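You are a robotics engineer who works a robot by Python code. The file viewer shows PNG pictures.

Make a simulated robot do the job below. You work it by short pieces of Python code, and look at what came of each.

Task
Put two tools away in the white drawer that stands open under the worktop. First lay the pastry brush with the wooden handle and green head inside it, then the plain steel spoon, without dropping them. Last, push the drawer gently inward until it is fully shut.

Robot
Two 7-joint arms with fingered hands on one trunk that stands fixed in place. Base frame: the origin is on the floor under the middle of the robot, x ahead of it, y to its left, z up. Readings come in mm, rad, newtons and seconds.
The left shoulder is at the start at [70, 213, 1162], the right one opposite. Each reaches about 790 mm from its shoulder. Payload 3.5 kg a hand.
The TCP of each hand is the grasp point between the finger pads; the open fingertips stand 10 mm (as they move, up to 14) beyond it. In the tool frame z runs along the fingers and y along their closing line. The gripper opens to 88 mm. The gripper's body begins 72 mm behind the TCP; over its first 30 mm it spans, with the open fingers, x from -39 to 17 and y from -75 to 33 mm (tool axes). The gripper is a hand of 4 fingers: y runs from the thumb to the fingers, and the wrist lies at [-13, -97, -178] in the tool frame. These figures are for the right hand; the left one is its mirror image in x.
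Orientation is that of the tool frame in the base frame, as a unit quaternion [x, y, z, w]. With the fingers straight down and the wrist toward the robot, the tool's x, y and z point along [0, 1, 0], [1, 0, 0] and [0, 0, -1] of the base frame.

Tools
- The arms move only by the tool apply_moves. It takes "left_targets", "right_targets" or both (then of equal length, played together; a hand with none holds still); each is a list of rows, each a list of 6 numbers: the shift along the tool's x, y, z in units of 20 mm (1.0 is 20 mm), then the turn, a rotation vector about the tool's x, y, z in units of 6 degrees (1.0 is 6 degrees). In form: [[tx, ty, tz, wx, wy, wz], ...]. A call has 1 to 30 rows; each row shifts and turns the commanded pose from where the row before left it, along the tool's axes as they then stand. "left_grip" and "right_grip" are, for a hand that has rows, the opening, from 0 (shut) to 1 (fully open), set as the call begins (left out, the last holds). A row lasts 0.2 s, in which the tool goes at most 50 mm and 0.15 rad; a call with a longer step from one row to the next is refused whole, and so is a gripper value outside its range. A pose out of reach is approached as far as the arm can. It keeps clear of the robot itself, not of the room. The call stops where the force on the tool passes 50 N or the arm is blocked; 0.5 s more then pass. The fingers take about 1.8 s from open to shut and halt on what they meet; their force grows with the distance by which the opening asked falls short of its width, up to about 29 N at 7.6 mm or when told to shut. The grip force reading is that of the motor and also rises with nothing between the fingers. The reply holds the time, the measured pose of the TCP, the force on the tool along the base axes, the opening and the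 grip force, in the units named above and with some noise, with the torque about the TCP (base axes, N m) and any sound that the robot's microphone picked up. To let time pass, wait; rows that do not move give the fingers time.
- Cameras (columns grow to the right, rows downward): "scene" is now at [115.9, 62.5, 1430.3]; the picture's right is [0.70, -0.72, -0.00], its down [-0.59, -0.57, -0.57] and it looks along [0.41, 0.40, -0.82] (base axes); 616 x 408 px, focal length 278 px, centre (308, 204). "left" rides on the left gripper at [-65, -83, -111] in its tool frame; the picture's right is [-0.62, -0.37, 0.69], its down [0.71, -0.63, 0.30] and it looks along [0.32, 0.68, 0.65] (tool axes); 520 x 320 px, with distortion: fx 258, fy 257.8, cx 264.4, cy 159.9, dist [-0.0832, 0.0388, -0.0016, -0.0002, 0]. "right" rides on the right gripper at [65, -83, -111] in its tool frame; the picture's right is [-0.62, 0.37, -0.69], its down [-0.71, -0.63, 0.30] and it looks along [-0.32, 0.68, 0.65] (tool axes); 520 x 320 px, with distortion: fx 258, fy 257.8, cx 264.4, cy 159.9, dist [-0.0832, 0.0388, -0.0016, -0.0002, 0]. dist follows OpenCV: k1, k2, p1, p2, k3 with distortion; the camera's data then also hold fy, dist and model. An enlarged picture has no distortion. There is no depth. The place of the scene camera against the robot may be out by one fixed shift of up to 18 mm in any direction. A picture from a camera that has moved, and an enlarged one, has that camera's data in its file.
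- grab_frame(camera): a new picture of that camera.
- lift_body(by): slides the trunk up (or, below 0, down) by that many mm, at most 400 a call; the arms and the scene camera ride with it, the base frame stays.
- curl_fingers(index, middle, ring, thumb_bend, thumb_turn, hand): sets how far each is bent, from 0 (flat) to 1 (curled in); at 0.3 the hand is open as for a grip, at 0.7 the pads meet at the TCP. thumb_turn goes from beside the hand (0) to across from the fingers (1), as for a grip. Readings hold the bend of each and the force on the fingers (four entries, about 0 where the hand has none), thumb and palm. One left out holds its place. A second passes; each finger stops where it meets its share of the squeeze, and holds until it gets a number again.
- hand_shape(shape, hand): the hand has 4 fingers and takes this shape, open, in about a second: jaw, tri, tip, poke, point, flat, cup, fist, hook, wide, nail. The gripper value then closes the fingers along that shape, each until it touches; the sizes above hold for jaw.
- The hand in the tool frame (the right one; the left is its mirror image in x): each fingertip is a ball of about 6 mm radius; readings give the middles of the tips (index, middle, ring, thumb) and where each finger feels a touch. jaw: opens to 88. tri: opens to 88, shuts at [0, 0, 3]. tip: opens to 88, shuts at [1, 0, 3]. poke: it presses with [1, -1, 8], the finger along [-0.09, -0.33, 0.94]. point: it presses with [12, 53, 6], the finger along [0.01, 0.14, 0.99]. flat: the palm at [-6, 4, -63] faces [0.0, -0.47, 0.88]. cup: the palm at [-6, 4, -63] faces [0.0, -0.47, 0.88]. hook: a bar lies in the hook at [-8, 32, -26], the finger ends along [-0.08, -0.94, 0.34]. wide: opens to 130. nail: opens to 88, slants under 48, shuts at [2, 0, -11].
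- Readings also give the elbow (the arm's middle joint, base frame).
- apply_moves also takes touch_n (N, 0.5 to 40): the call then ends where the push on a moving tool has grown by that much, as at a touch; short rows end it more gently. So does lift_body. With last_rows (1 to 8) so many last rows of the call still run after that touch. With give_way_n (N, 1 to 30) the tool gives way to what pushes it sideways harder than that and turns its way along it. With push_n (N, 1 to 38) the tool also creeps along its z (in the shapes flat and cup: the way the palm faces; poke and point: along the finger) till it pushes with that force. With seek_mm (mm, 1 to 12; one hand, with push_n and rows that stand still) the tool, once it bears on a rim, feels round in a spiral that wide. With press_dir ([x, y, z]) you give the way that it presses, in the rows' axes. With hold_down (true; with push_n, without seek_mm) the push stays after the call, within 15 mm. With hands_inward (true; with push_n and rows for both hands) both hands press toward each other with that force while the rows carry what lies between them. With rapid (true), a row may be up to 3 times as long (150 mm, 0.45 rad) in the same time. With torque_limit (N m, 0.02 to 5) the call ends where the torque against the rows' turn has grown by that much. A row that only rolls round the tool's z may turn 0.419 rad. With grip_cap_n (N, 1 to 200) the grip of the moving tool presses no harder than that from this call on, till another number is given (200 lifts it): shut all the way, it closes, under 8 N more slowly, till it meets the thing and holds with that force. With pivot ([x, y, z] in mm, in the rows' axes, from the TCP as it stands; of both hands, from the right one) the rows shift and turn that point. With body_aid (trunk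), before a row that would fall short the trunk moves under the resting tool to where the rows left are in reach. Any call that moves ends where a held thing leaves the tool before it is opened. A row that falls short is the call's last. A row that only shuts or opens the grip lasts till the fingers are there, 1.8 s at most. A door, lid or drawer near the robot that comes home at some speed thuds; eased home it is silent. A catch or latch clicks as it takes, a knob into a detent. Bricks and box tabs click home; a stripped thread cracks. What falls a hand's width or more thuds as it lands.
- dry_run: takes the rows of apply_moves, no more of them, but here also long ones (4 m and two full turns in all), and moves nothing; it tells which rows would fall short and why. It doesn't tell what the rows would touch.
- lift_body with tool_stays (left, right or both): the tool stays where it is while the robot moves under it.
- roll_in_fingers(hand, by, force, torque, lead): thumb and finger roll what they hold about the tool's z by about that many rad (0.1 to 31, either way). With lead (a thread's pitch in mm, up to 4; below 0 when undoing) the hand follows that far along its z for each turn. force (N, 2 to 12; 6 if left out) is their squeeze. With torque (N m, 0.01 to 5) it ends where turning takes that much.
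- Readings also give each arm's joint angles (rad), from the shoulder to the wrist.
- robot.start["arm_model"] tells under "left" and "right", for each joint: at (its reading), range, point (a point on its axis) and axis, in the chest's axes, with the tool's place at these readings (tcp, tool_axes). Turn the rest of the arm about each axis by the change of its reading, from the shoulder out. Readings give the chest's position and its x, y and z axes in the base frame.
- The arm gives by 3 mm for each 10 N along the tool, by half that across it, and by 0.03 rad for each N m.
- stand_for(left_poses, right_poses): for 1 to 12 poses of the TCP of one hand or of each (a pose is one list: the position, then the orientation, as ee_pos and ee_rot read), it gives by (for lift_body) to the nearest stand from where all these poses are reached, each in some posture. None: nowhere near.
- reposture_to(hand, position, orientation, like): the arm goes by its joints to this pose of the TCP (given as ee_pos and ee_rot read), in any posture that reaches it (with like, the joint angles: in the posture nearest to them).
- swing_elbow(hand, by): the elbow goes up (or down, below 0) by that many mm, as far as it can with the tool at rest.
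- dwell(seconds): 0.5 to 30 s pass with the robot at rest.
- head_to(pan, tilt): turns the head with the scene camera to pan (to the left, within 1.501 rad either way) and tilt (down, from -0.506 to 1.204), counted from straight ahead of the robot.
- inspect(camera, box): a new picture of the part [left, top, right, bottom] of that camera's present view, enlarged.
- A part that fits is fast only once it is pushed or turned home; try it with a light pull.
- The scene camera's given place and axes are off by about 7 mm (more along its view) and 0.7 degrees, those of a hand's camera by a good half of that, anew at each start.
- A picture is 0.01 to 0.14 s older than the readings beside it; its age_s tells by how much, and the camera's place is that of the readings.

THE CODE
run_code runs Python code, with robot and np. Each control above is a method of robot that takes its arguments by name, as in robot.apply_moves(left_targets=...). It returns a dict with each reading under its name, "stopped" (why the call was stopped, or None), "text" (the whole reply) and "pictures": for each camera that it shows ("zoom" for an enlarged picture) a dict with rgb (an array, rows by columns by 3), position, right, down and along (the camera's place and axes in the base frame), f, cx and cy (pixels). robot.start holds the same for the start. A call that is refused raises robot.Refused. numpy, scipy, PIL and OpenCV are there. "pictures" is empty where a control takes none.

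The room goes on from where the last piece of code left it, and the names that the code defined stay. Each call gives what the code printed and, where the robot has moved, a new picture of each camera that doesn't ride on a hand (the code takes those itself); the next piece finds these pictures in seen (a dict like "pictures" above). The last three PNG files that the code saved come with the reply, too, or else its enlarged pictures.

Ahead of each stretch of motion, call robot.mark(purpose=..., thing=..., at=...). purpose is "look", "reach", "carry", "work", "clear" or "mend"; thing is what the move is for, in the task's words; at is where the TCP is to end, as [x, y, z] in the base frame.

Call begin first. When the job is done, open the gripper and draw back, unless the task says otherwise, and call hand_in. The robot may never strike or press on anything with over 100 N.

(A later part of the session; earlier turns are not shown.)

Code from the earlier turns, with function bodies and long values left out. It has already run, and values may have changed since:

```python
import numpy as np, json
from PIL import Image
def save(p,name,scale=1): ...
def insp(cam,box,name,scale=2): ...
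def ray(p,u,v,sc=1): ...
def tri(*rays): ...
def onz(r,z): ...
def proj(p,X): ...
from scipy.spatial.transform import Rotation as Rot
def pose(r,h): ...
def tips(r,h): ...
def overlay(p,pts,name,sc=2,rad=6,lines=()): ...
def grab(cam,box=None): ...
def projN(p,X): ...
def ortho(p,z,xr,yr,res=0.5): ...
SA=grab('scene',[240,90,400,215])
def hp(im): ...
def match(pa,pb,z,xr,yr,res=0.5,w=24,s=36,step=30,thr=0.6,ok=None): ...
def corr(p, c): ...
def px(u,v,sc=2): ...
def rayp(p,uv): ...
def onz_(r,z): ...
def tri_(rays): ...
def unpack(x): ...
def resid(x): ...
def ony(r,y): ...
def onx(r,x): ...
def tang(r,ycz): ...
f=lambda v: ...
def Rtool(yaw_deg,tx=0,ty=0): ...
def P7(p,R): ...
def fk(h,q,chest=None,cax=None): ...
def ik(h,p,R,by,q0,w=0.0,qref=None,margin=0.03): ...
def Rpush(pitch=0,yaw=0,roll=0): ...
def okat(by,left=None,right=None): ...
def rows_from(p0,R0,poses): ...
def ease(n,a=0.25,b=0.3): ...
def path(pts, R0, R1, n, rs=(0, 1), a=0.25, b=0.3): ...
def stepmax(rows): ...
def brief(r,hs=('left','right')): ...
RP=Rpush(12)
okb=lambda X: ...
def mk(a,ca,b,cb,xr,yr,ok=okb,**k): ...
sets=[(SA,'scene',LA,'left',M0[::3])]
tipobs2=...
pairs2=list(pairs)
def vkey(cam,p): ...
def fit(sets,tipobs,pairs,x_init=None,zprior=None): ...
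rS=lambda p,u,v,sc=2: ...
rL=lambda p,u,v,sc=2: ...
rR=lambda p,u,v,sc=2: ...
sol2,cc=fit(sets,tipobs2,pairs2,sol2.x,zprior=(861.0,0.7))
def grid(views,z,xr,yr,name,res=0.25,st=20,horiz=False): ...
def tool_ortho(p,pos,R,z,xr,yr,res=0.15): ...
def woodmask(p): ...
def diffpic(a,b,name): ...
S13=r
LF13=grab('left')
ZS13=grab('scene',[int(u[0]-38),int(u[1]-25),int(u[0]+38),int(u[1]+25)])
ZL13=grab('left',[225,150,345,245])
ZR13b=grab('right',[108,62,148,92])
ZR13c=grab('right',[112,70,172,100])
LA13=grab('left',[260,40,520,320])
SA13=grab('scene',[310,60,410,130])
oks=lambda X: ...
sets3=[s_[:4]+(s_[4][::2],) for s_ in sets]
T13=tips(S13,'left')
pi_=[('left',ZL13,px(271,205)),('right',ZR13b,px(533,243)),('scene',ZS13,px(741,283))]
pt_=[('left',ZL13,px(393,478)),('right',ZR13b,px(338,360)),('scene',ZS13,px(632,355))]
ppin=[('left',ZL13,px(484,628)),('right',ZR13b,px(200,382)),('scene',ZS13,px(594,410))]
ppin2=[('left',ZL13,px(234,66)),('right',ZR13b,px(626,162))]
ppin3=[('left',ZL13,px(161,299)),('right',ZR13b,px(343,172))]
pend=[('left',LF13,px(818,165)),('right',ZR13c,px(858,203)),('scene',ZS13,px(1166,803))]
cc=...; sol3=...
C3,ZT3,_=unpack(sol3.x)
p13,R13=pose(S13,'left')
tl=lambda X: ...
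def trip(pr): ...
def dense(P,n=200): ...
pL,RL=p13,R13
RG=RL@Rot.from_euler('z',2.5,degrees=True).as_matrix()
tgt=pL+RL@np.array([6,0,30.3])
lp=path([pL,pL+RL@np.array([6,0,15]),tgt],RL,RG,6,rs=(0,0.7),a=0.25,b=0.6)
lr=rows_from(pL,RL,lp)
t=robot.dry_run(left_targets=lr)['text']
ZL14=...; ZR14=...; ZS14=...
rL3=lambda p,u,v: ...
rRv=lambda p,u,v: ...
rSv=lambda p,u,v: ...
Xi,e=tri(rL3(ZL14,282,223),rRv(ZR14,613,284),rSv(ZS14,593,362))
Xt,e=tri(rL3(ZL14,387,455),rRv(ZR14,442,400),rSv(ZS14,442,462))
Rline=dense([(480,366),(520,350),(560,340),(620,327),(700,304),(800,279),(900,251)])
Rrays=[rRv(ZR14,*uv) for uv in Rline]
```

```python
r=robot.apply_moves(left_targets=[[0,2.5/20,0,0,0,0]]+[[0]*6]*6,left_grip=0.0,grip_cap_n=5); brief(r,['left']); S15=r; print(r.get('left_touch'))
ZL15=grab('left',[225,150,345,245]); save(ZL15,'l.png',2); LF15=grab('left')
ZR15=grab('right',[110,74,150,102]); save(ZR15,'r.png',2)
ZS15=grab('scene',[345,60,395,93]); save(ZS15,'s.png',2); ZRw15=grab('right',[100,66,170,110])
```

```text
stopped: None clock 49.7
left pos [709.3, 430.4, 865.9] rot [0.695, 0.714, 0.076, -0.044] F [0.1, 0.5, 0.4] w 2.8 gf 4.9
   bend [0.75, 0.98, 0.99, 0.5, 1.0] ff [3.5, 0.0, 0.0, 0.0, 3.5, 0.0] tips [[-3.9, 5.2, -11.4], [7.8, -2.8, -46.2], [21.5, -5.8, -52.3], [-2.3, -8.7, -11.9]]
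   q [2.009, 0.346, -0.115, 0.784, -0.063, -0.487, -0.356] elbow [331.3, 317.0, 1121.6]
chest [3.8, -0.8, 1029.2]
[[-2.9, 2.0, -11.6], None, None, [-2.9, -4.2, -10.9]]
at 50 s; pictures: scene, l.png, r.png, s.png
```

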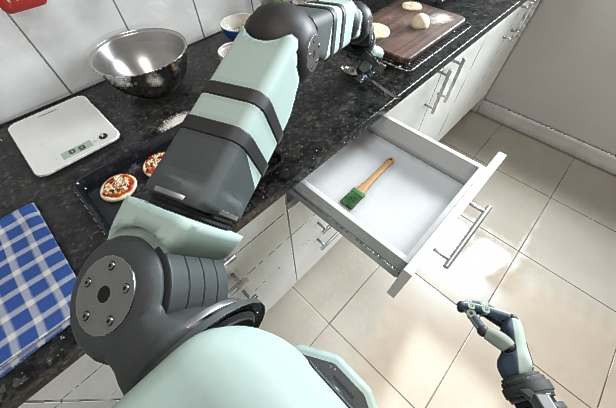

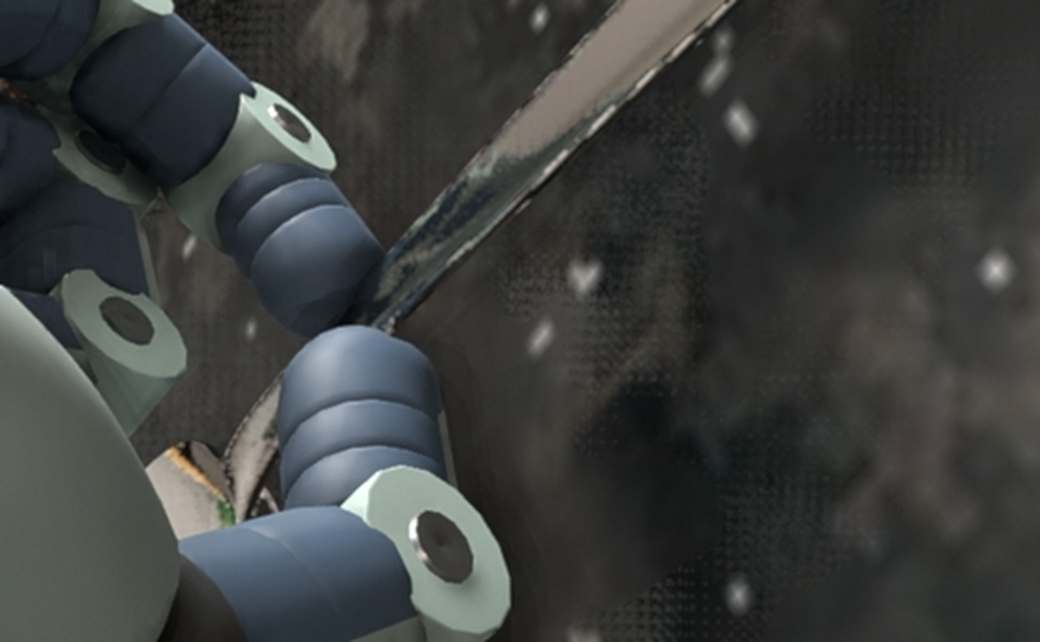

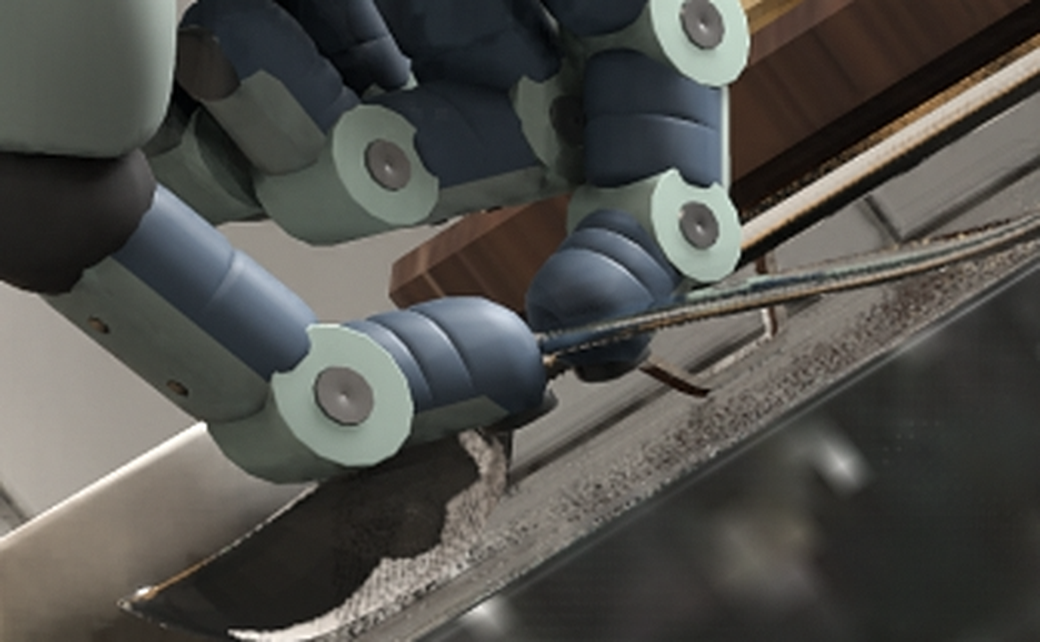

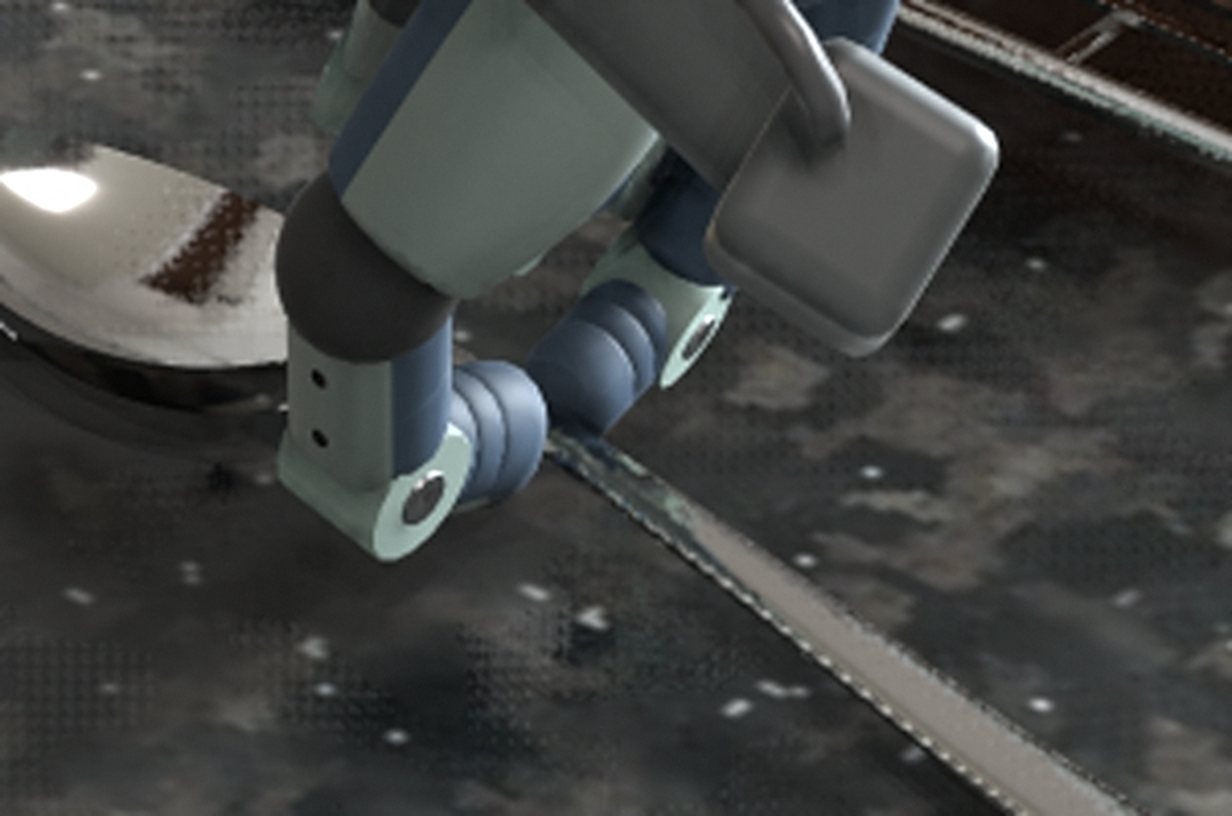

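```python
robot.mark(purpose='carry',thing='steel spoon',at=[535,185,735])
pL,RL=pose(r,'left')
upv=RL.T@np.array([0,0,1.])
r=robot.apply_moves(left_targets=[list(upv*d/20)+[0,0,0] for d in(2,4,4,2)]); brief(r,['left']); print(r.get('left_touch'))
LFa=grab('left'); Za=grab('right',[100,66,170,110]); La=grab('left',[225,60,425,290])
r=robot.dwell(seconds=1.0); brief(r,['left']); print(r.get('left_touch'))
LFb=grab('left'); Zb_=grab('right',[100,66,170,110]); Lb=grab('left',[225,60,425,290])
Image.fromarray(np.vstack([LF15['rgb'],LFb['rgb']])).resize((1040,1280),Image.LANCZOS).save('l.png')
Image.fromarray(np.vstack([ZRw15['rgb'],Zb_['rgb']])).resize((1040,1284),Image.LANCZOS).save('r.png')
diffpic(Za,Zb_,'d.png')
```

```text
stopped: None clock 50.8
left pos [709.8, 429.7, 876.3] rot [0.695, 0.714, 0.076, -0.044] F [0.5, -0.4, -0.3] w 2.4 gf 5.1
   bend [0.75, 1.0, 1.0, 0.5, 1.0] ff [6.3, 0.0, 0.1, 0.0, 3.3, 0.0] tips [[-4.3, 5.4, -9.9], [7.1, -1.6, -48.1], [21.0, -4.0, -53.9], [-1.8, -7.9, -12.9]]
   q [2.03, 0.344, -0.12, 0.784, -0.061, -0.508, -0.356] elbow [332.6, 317.8, 1127.9]
chest [3.8, -0.8, 1029.2]
[[-1.9, 0.8, -7.6], None, None, [-3.4, -4.3, -7.6]]
stopped: None clock 51.8
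left pos [709.8, 430.0, 876.3] rot [0.695, 0.714, 0.076, -0.044] F [0.4, -0.3, -0.6] w 2.4 gf 5.3
   bend [0.75, 1.0, 1.0, 0.5, 1.0] ff [6.3, 0.0, 0.0, 0.0, 3.3, 0.1] tips [[-4.3, 5.4, -9.9], [7.1, -1.6, -48.1], [21.0, -4.0, -53.9], [-1.8, -7.9, -12.9]]
   q [2.03, 0.344, -0.12, 0.784, -0.061, -0.508, -0.356] elbow [330.5, 316.2, 1126.0]
chest [3.9, -0.7, 1029.2]
[[-2.4, 1.0, -7.0], None, None, [-3.2, -4.0, -7.7]]
at 52 s; pictures: scene, l.png, r.png, d.png
```

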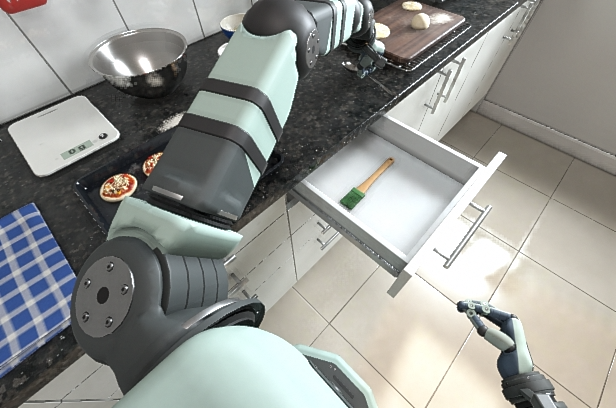

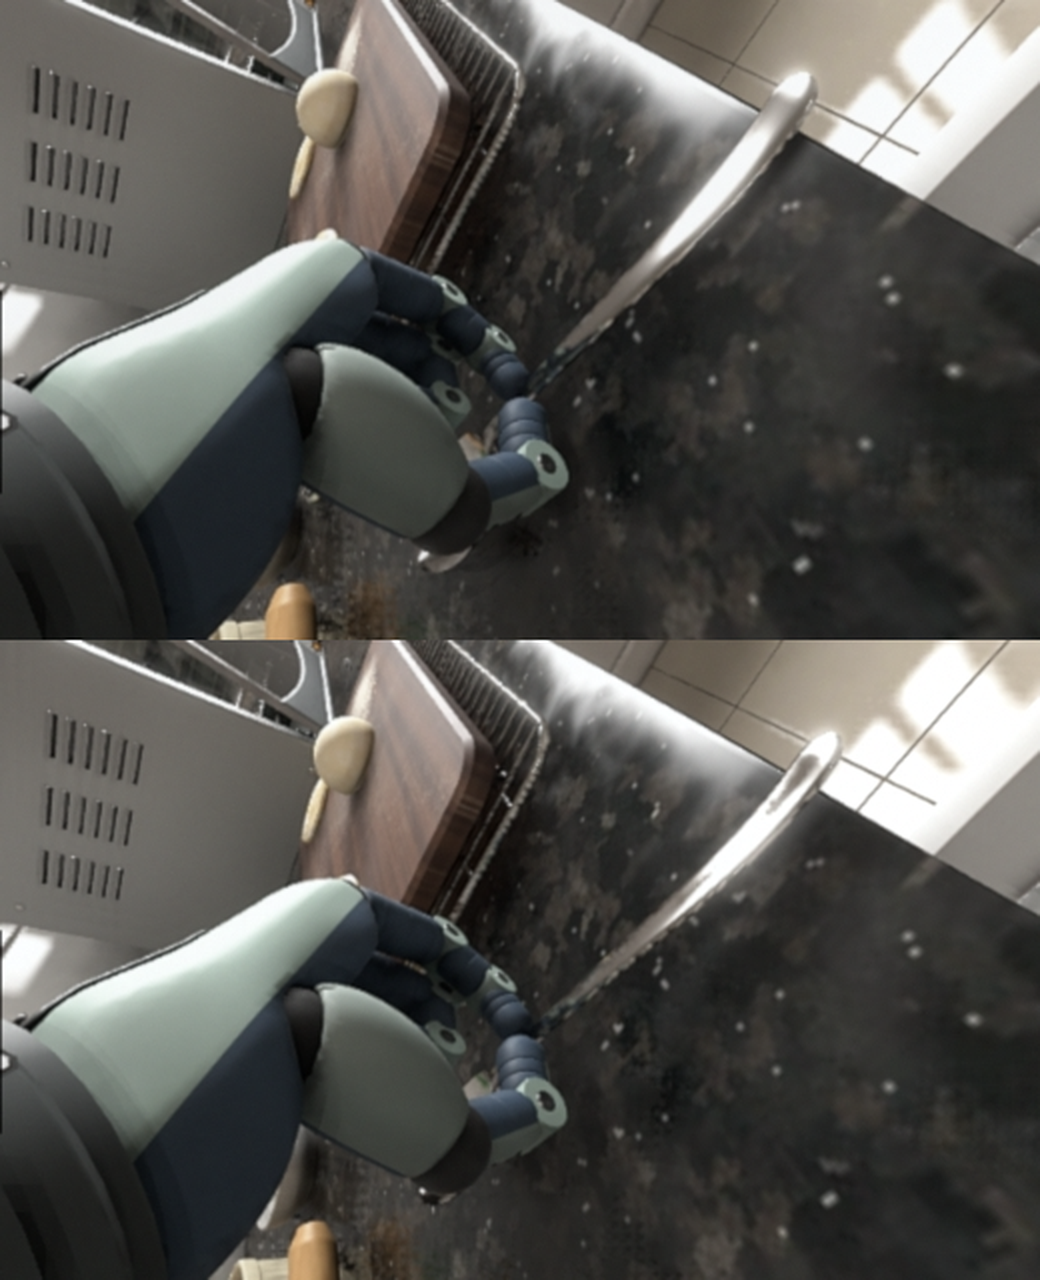

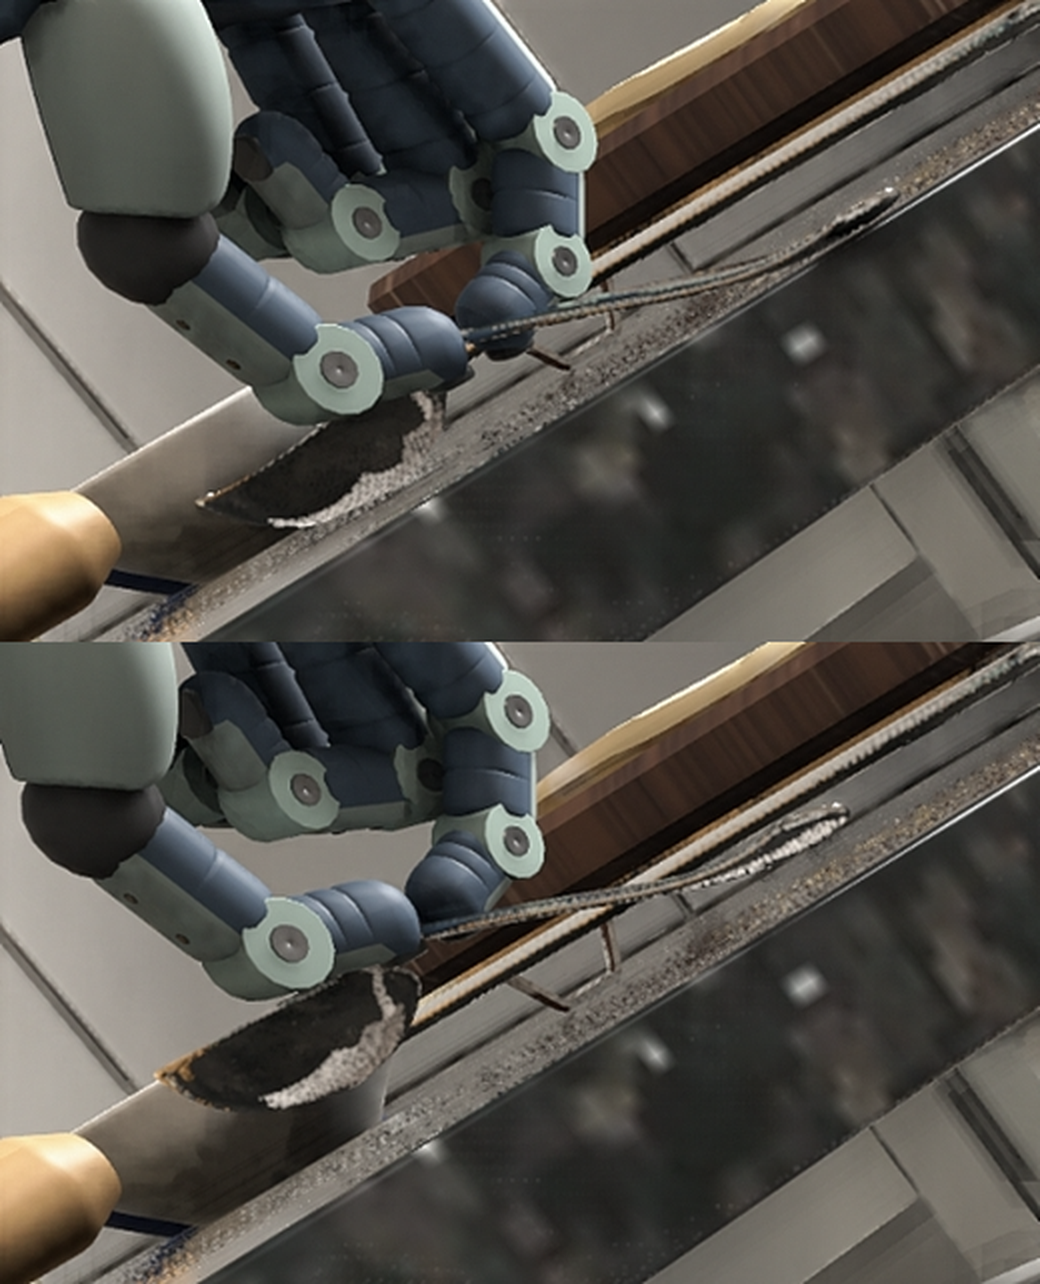

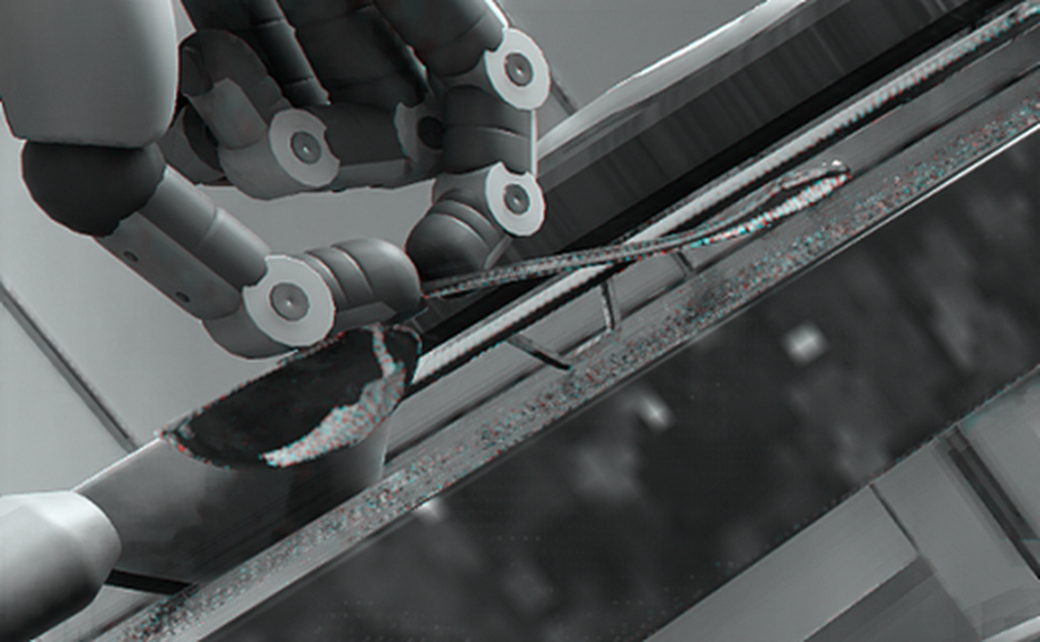

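```python
Z=grab('right',[116,76,138,92]); Image.fromarray(np.clip((np.asarray(Z['rgb'])/255.)**0.6*255,0,255).astype(np.uint8)).resize((1040,642),Image.LANCZOS).save('r.png')
Z=grab('left',[245,175,290,215]); Image.fromarray(np.clip((np.asarray(Z['rgb'])/255.)**0.6*255,0,255).astype(np.uint8)).resize((1040,642),Image.LANCZOS).save('l.png')
Z=grab('scene',[350,60,385,83]); Image.fromarray(np.clip((np.asarray(Z['rgb'])/255.)**0.7*255,0,255).astype(np.uint8)).resize((1232,816),Image.LANCZOS).save('s.png')
```

```text
at 52 s; pictures: r.png, l.png, s.png
```

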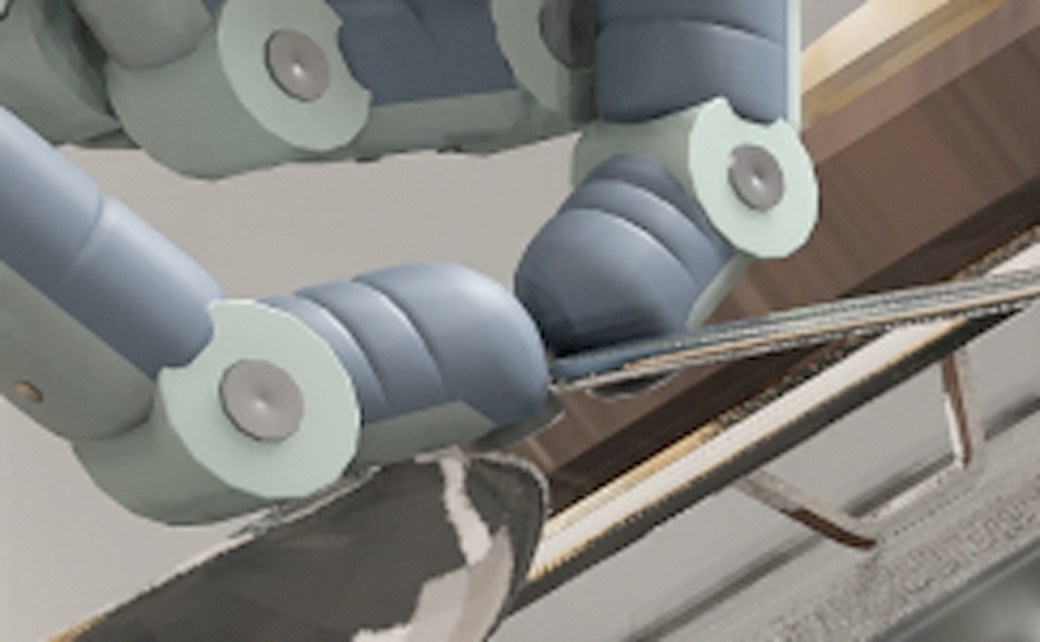

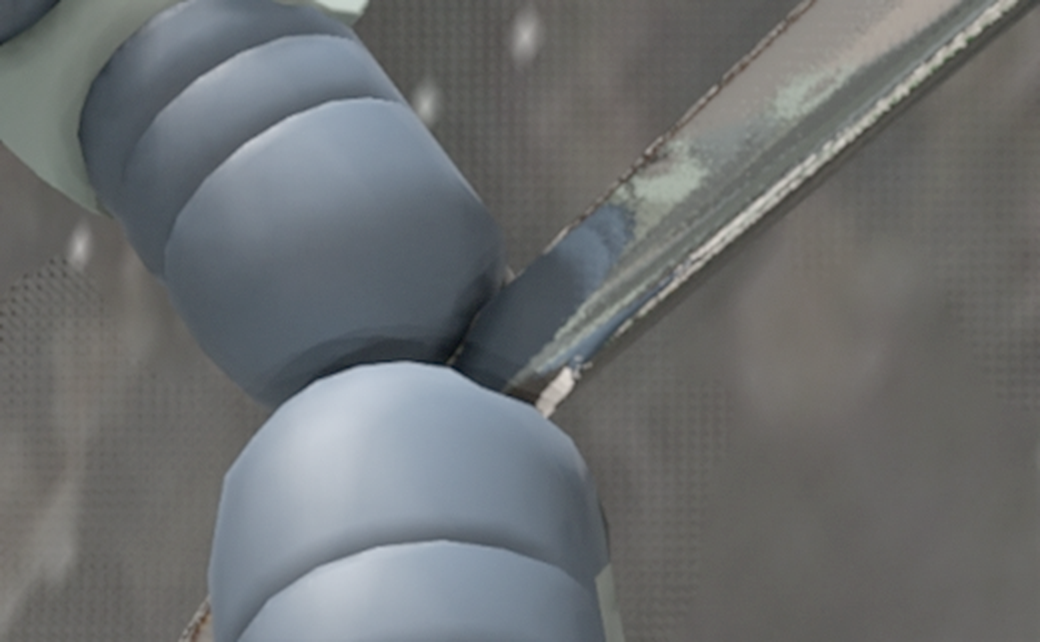

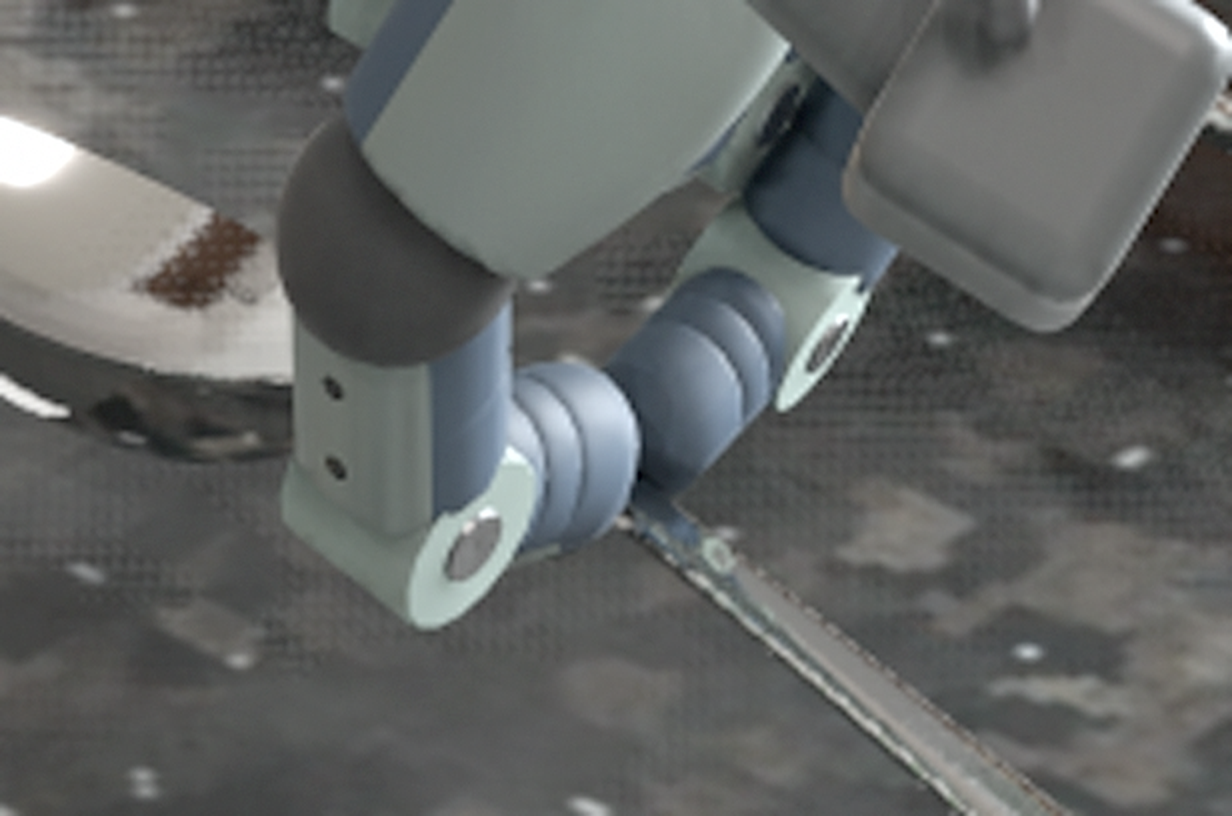

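```python
pL,RL=pose(r,'left'); RD=Rot.from_euler('z',89,degrees=True).as_matrix()@RL
print('yaw now',np.degrees(np.arctan2(RL[1,1],RL[0,1])),'then',np.degrees(np.arctan2(RD[1,1],RD[0,1])))
sc=corr(grab('scene',[330,145,410,220]),C3['scene']); grid([sc],734,(400,700),(140,320),'o.png',res=0.3)
goal=np.array([533,204,747.])
lp=path([pL,(705,425,912),(650,350,905),(560,240,905),(533,200,900),(533,204,830),goal],RL,RD,28,rs=(0.05,0.72),a=0.22,b=0.33)
P=np.array([p for p,_ in lp]); print(P.round(0).T)
for nm,v in(('cam',[-65,-83,-111]),('handle end',[-110,0,-5]),('bowl tip',[80,0,5]),('finger back',[0,45,-30])):
    print(nm);print(np.array([p+R@np.array(v) for p,R in lp[::2]+[lp[-1]]]).round(0).T)
lr=rows_from(pL,RL,lp); print(stepmax(lr)); print(robot.dry_run(left_targets=lr+rows_from(goal,RD,[(goal-[0,0,14],RD)]))['text'])
```

```text
yaw now 1.3147390701687327 then 90.31473907016874
[[709. 707. 702. 694. 684. 673. 662. 651. 640. 629. 618. 608. 597. 586. 575. 565. 555. 547. 541. 537. 535. 534. 533. 533. 533. 533. 533. 533.]
 [429. 427. 420. 409. 397. 383. 369. 355. 340. 326. 312. 298. 284. 270. 257. 244. 231. 221. 213. 208. 206. 205. 204. 204. 204. 204. 204. 204.]
 [879. 885. 891. 896. 899. 901. 902. 903. 903. 902. 901. 899. 897. 894. 889. 883. 874. 863. 848. 831. 815. 799. 784. 772. 762. 754. 749. 747.]]
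cam
[[624. 616. 614. 614. 616. 619. 621. 623. 625. 624. 618. 617. 616. 616. 616.]
 [345. 335. 298. 258. 222. 192. 166. 146. 133. 126. 119. 117. 117. 117. 117.]
 [973. 985. 993. 996. 997. 995. 992. 984. 969. 942. 909. 879. 856. 843. 841.]]
handle end
[[712. 705. 706. 706. 703. 698. 690. 678. 664. 650. 644. 643. 642. 642. 642.]
 [320. 310. 290. 268. 251. 238. 228. 220. 217. 214. 207. 205. 205. 205. 205.]
 [865. 877. 885. 888. 889. 887. 884. 876. 861. 834. 801. 771. 748. 735. 733.]]
bowl tip
[[707. 699. 668. 631. 594. 560. 529. 500. 476. 461. 455. 454. 453. 453. 453.]
 [509. 499. 475. 442. 406. 367. 326. 283. 242. 212. 205. 203. 203. 203. 203.]
 [887. 899. 907. 911. 911. 910. 906. 898. 883. 856. 823. 793. 770. 758. 756.]]
finger back
[[753. 745. 728. 704. 679. 652. 624. 595. 566. 546. 540. 538. 538. 538. 538.]
 [425. 416. 400. 381. 361. 340. 319. 296. 274. 257. 249. 248. 248. 248. 248.]
 [911. 923. 930. 934. 934. 933. 929. 921. 906. 880. 846. 816. 793. 781. 779.]]
(np.float64(17.9), np.float64(0.103))
every row is in reach
left fingertips at the last pose, as now bent (base frame): [[537.0, 209.0, 743.0], [533.0, 200.0, 782.0], [520.0, 198.0, 790.0], [536.0, 196.0, 745.0]]
at 52 s; pictures: scene, o.png
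```

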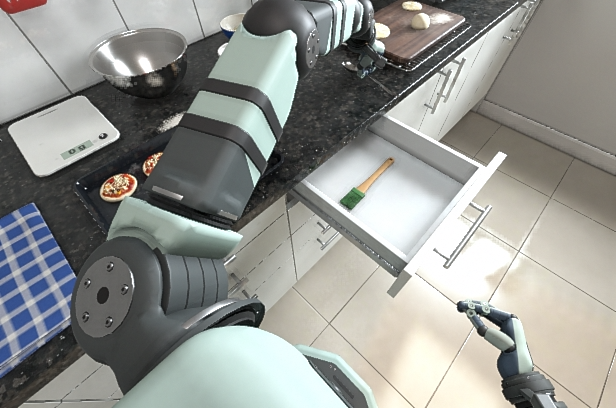

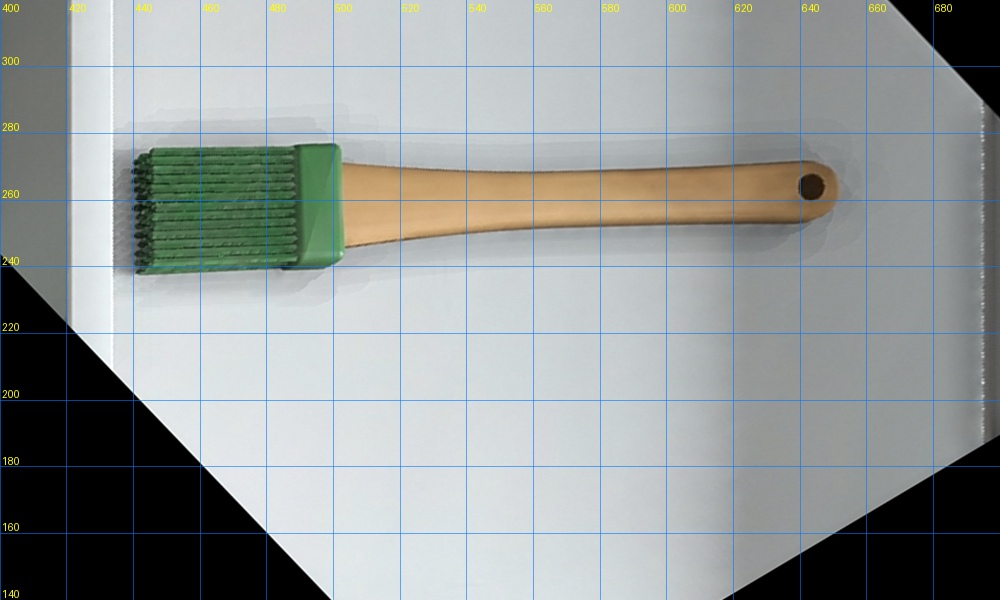

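```python
robot.mark(purpose='carry',thing='steel spoon',at=[533,204,736])
r=robot.apply_moves(left_targets=lr); brief(r,['left']); S16=r
print([ (k,v) for k,v in r.items() if 'touch' in k or 'sound' in k])
LF16=grab('left'); save(LF16,'l.png',2); save(grab('scene',[330,150,470,260]),'s.png',2); save(grab('right',[60,20,260,200]),'r.png',2)
```

```text
stopped: None clock 58.5
left pos [531.1, 203.7, 747.5] rot [-0.003, 0.996, 0.026, -0.086] F [0.2, 0.2, -0.5] w 1.0 gf 5.4
   bend [0.75, 1.0, 1.0, 0.51, 1.0] ff [2.2, 0.1, 0.0, 0.0, 5.6, 0.0] tips [[-3.3, 4.8, -9.3], [7.1, -1.6, -48.1], [21.0, -4.0, -53.9], [-2.2, -8.2, -12.0]]
   q [1.89, -0.337, 0.134, 1.117, 1.091, -0.871, 1.058] elbow [341.6, 110.8, 1089.5]
chest [2.6, 0.5, 1029.4]
[('left_touch', [[-1.3, 1.0, -6.3], None, None, [-0.7, -3.7, -5.4]])]
at 58 s; pictures: scene, l.png, s.png, r.png
```

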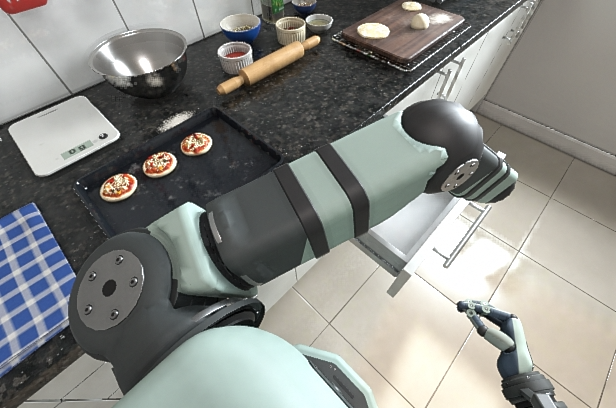

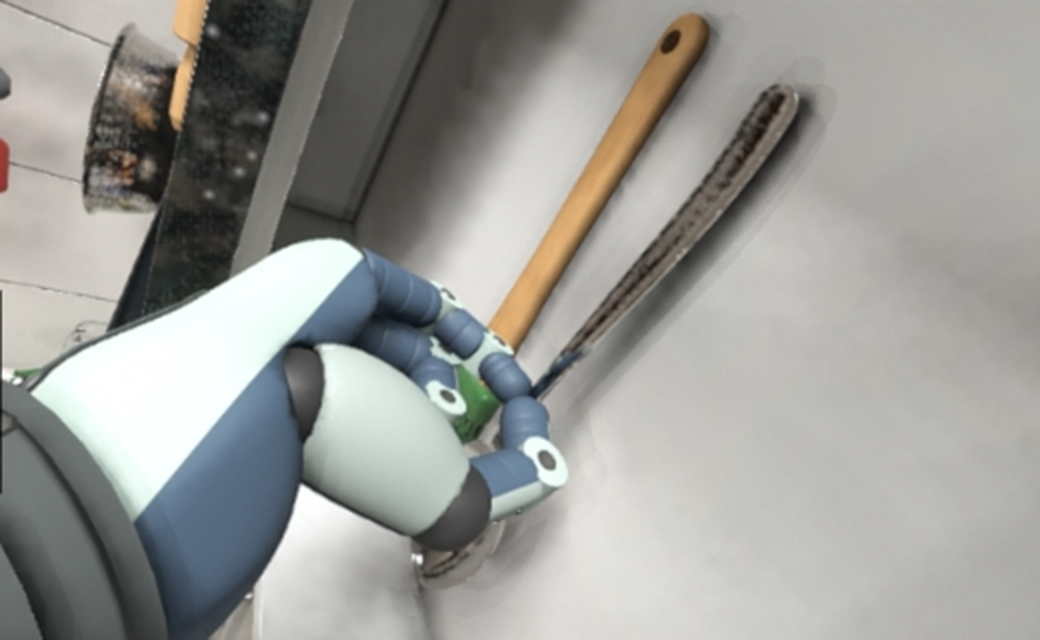

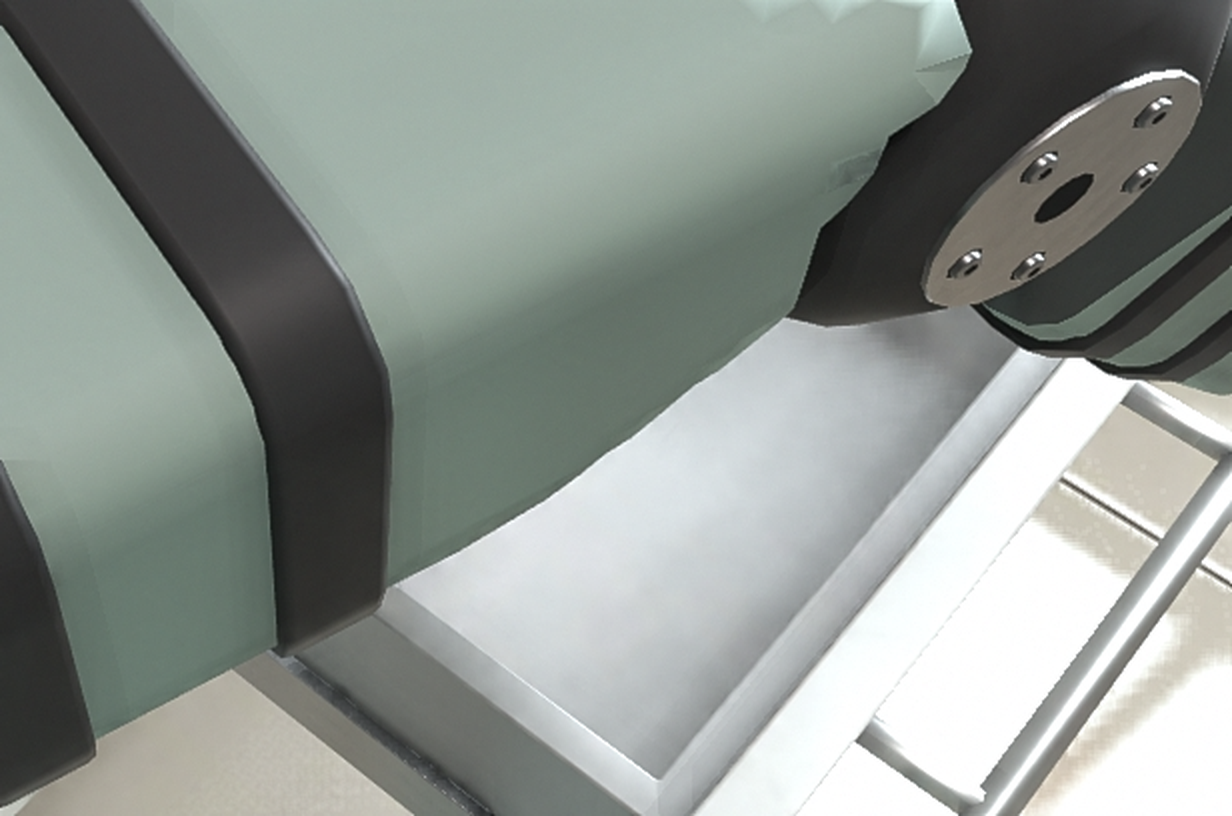

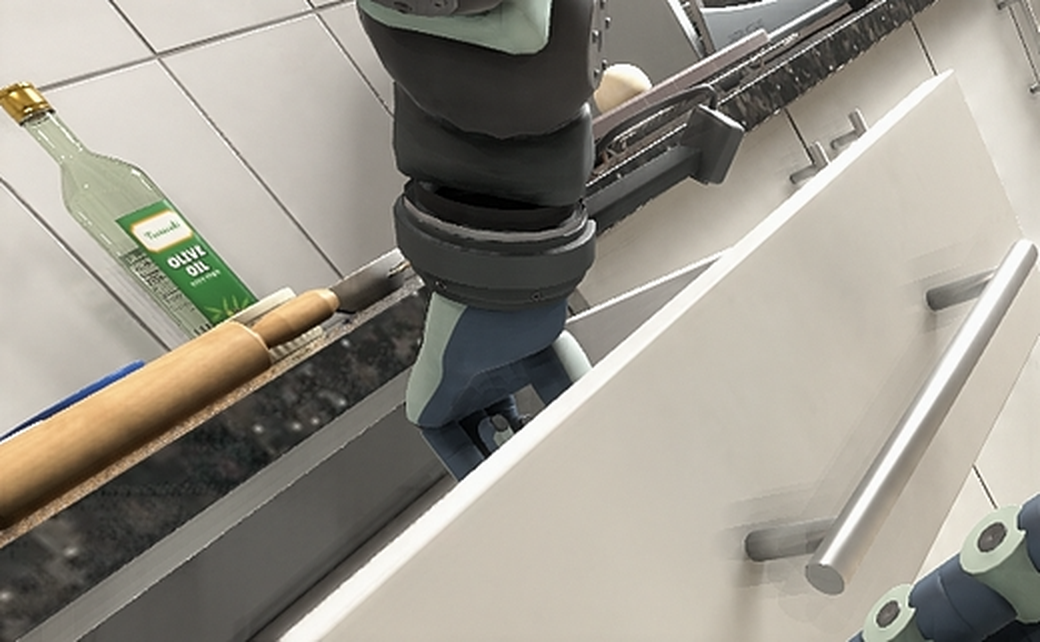

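```python
pL,RL=pose(r,'left'); dn=RL.T@np.array([0,0,-1.])
r=robot.apply_moves(left_targets=[list(dn*d/20)+[0,0,0] for d in [2.5,2.5,2,1.5]+[1.0]*6],touch_n=1.5); brief(r,['left']); S17=r
print([ (k,v) for k,v in r.items() if 'touch' in k or 'sound' in k])
LF17=grab('left'); save(LF17,'l.png',2); save(grab('left',[190,170,330,310]),'l2.png',2)
```

```text
stopped: stopped in row 8 (left hand): the force on the tool changed by as much as was asked; the commanded pose now lies on the row's line, as far along as the tool got clock 60.5
left pos [532.9, 205.0, 738.2] rot [-0.004, 0.996, 0.027, -0.084] F [0.2, 0.4, 0.1] w 0.1 gf 4.7
   bend [0.75, 1.0, 1.0, 0.52, 1.0] ff [10.7, 0.1, 0.1, 0.0, 6.0, 0.0] tips [[-3.3, 4.8, -9.3], [7.1, -1.6, -48.1], [21.0, -4.0, -53.9], [-1.8, -6.7, -11.6]]
   q [1.862, -0.333, 0.129, 1.101, 1.084, -0.859, 1.066] elbow [344.6, 111.6, 1083.7]
chest [2.6, 0.5, 1029.4]
[('left_touch', [[-1.9, 1.3, -4.6], None, None, [-1.1, -3.0, -7.3]])]
at 60 s; pictures: scene, l.png, l2.png
```

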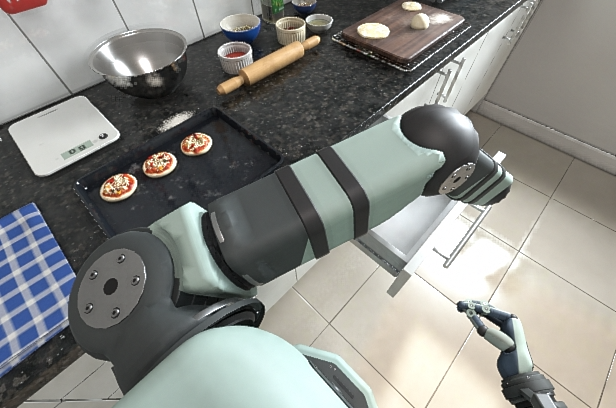

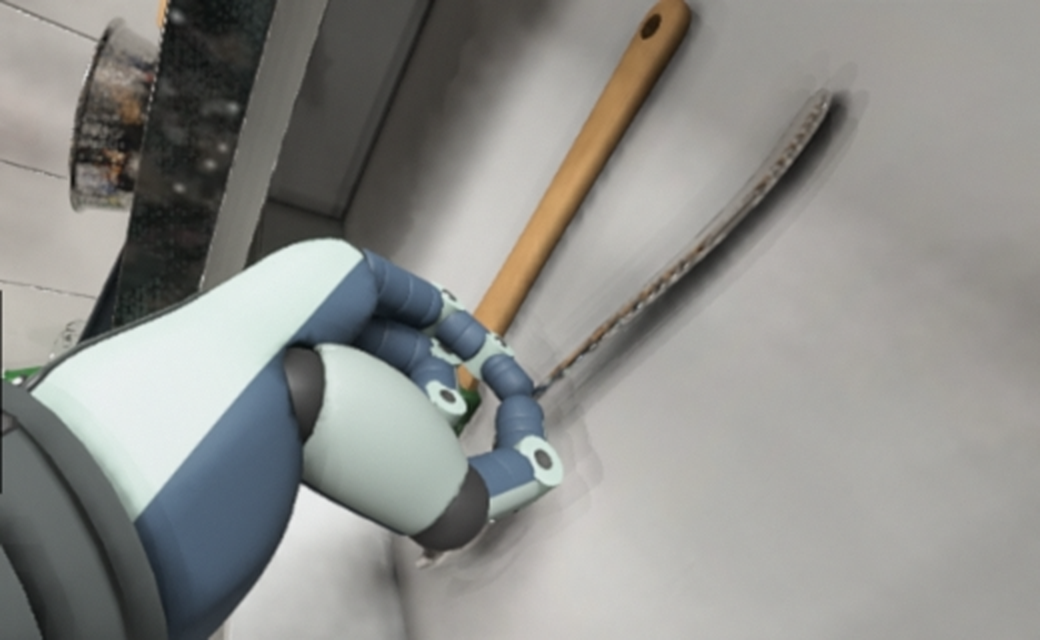

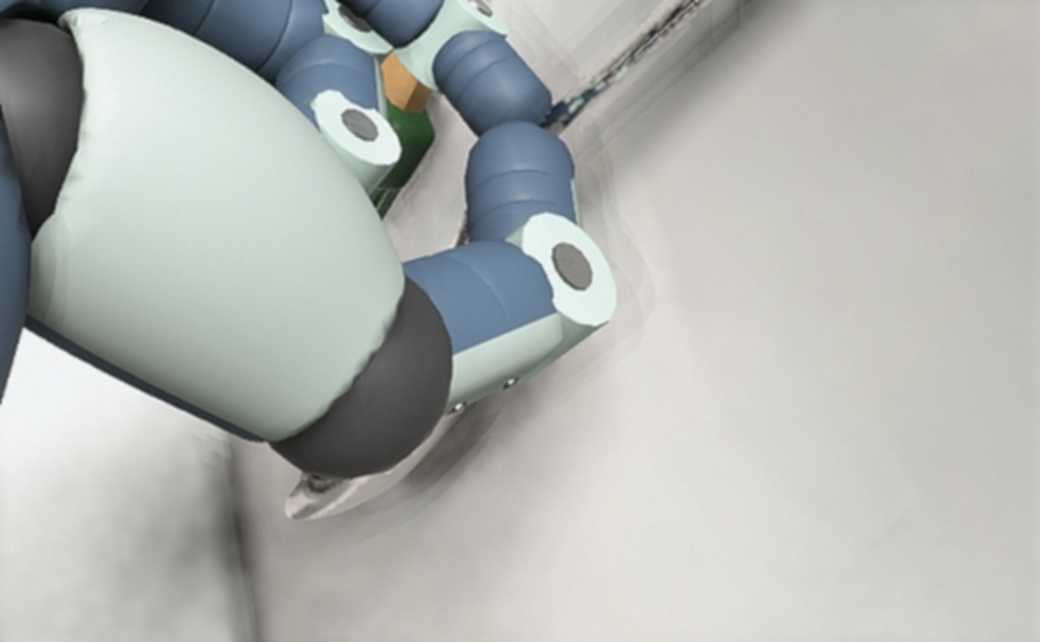

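```python
robot.mark(purpose='clear',thing='steel spoon',at=[533,205,778])
pL,RL=pose(r,'left'); upv=RL.T@np.array([0,0,1.])
r=robot.apply_moves(left_targets=[list(upv*d/20)+[0,0,0] for d in(0,0,0,0,0,2,6,12,20)],left_grip=0.22); brief(r,['left'])
print([ (k,v) for k,v in r.items() if 'touch' in k or 'sound' in k])
LF18=grab('left'); save(LF18,'l.png',2)
```

```text
stopped: None clock 63.8
left pos [531.5, 205.0, 777.3] rot [-0.004, 0.996, 0.027, -0.086] F [0.2, -0.4, 0.4] w 19.2 gf 0.0
   bend [0.71, 0.93, 0.95, 0.5, 1.0] ff [0.0, 0.0, 0.1, 0.0, 0.1, 0.1] tips [[-1.7, 16.5, -10.9], [7.1, -2.3, -40.7], [21.3, -5.8, -47.4], [-0.4, -15.8, -11.2]]
   q [1.965, -0.337, 0.141, 1.154, 1.105, -0.901, 1.021] elbow [338.4, 110.9, 1108.4]
chest [2.4, 0.4, 1029.4]
[]
at 64 s; pictures: scene, l.png
```

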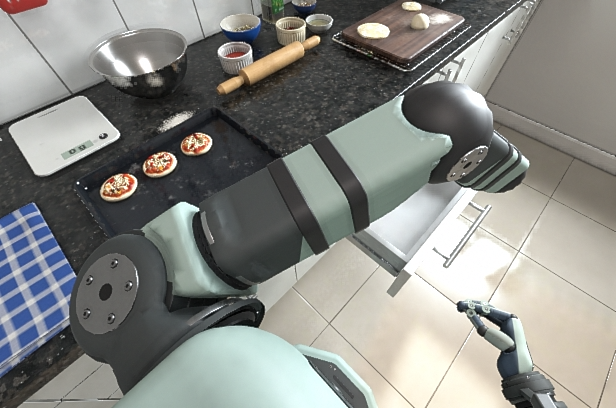

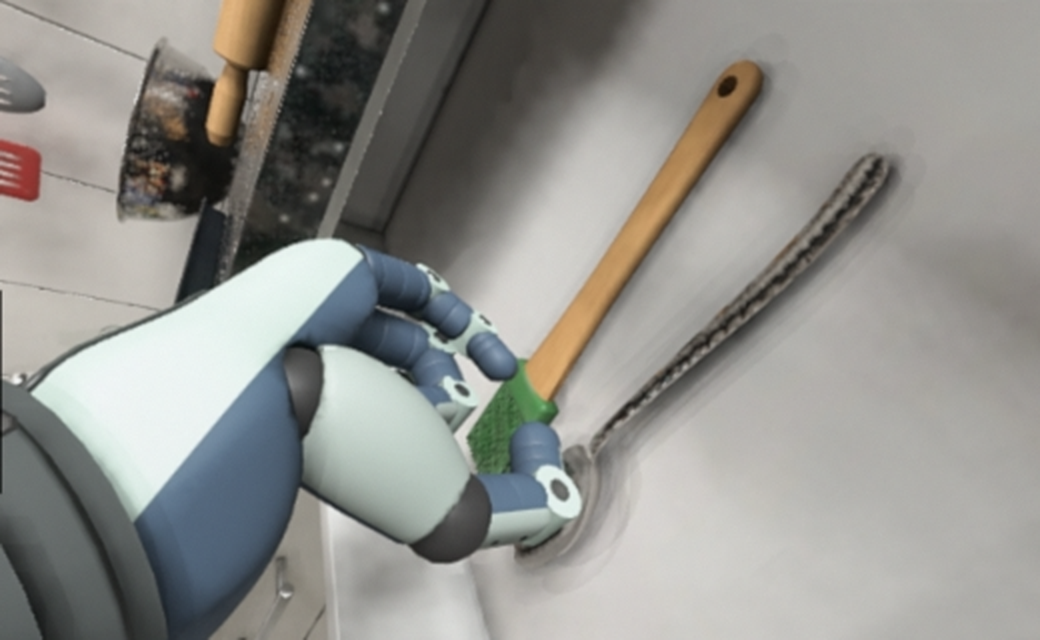

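```python
pL,RL=pose(r,'left'); pR,RR=pose(r,'right'); print(pR)
park=np.array([490,440,965.]); Rpark=Rtool(50)
lp=path([pL,(531,205,900),(525,215,960),(500,350,975),park],RL,Rpark,15,rs=(0.3,1),a=0.2,b=0.35)
rp=[(pR,RR)]*5+path([pR,(397,25,778)],RR,RP,10,a=0.4,b=0.5)
lr=rows_from(pL,RL,lp); rr=rows_from(pR,RR,rp); print(stepmax(lr),stepmax(rr)); print(np.array([p for p,_ in lp]).round(0).T)
t=robot.dry_run(left_targets=lr,right_targets=rr)['text']; print(t)
if t.startswith('every'):
    robot.mark(purpose='reach',thing='white drawer',at=[397,38,778])
    r=robot.apply_moves(left_targets=lr,right_targets=rr,left_grip=1.0); brief(r); S19=r
    save(grab('scene',[290,110,510,300]),'s.png',2); RF19=grab('right'); save(RF19,'r.png',2)
```

```text
[394.1 -45.8 779.5]
(np.float64(30.3), np.float64(0.086)) (np.float64(10.4), np.float64(0.0))
[[531. 531. 531. 529. 527. 523. 518. 513. 508. 503. 499. 495. 492. 491. 490.]
 [205. 205. 207. 212. 221. 238. 261. 288. 316. 346. 375. 401. 421. 435. 440.]
 [786. 807. 836. 866. 894. 919. 938. 951. 960. 965. 967. 967. 967. 966. 965.]]
every row is in reach
left fingertips at the last pose, as now bent (base frame): [[501.0, 451.0, 975.0], [482.0, 442.0, 1005.0], [470.0, 449.0, 1012.0], [480.0, 427.0, 976.0]]
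right fingertips at the last pose, as now bent (base frame): [[394.0, 29.0, 783.0], [399.0, 26.0, 768.0], [400.0, 21.0, 756.0], [400.0, 25.0, 776.0]]
stopped: None clock 67.2
left pos [488.9, 441.2, 964.7] rot [0.342, 0.94, 0.0, 0.0] F [0.9, -0.2, 0.1] w 82.1 gf 0.0
   bend [0.3, 0.93, 0.95, 0.35, 0.98] ff [0.0, 0.0, 0.0, 0.1, 0.1, 0.0] tips [[-1.6, 49.0, 1.9], [7.1, -2.3, -40.7], [21.3, -5.8, -47.4], [0.4, -49.7, 1.0]]
   q [2.857, 0.368, -0.108, 1.834, 0.668, -0.26, 0.148] elbow [172.0, 322.0, 1287.5]
right pos [396.2, 23.3, 777.2] rot [0.551, 0.55, 0.444, -0.443] F [0.1, 0.0, 0.0] w 0.0 gf 28.7
   bend [0.72, 0.71, 0.71, 0.76, 1.0] ff [0.0, 0.1, 0.1, 0.0, 0.1, 0.0] tips [[5.5, -2.8, 1.7], [-9.9, 1.7, 2.6], [-24.0, 3.5, -0.6], [-2.7, 2.8, -0.1]]
   q [1.262, 0.724, 0.819, 2.142, -0.843, 0.351, -0.791] elbow [288.8, -393.3, 939.0]
chest [3.2, 1.2, 1030.7]
at 67 s; pictures: scene, s.png, r.png
```

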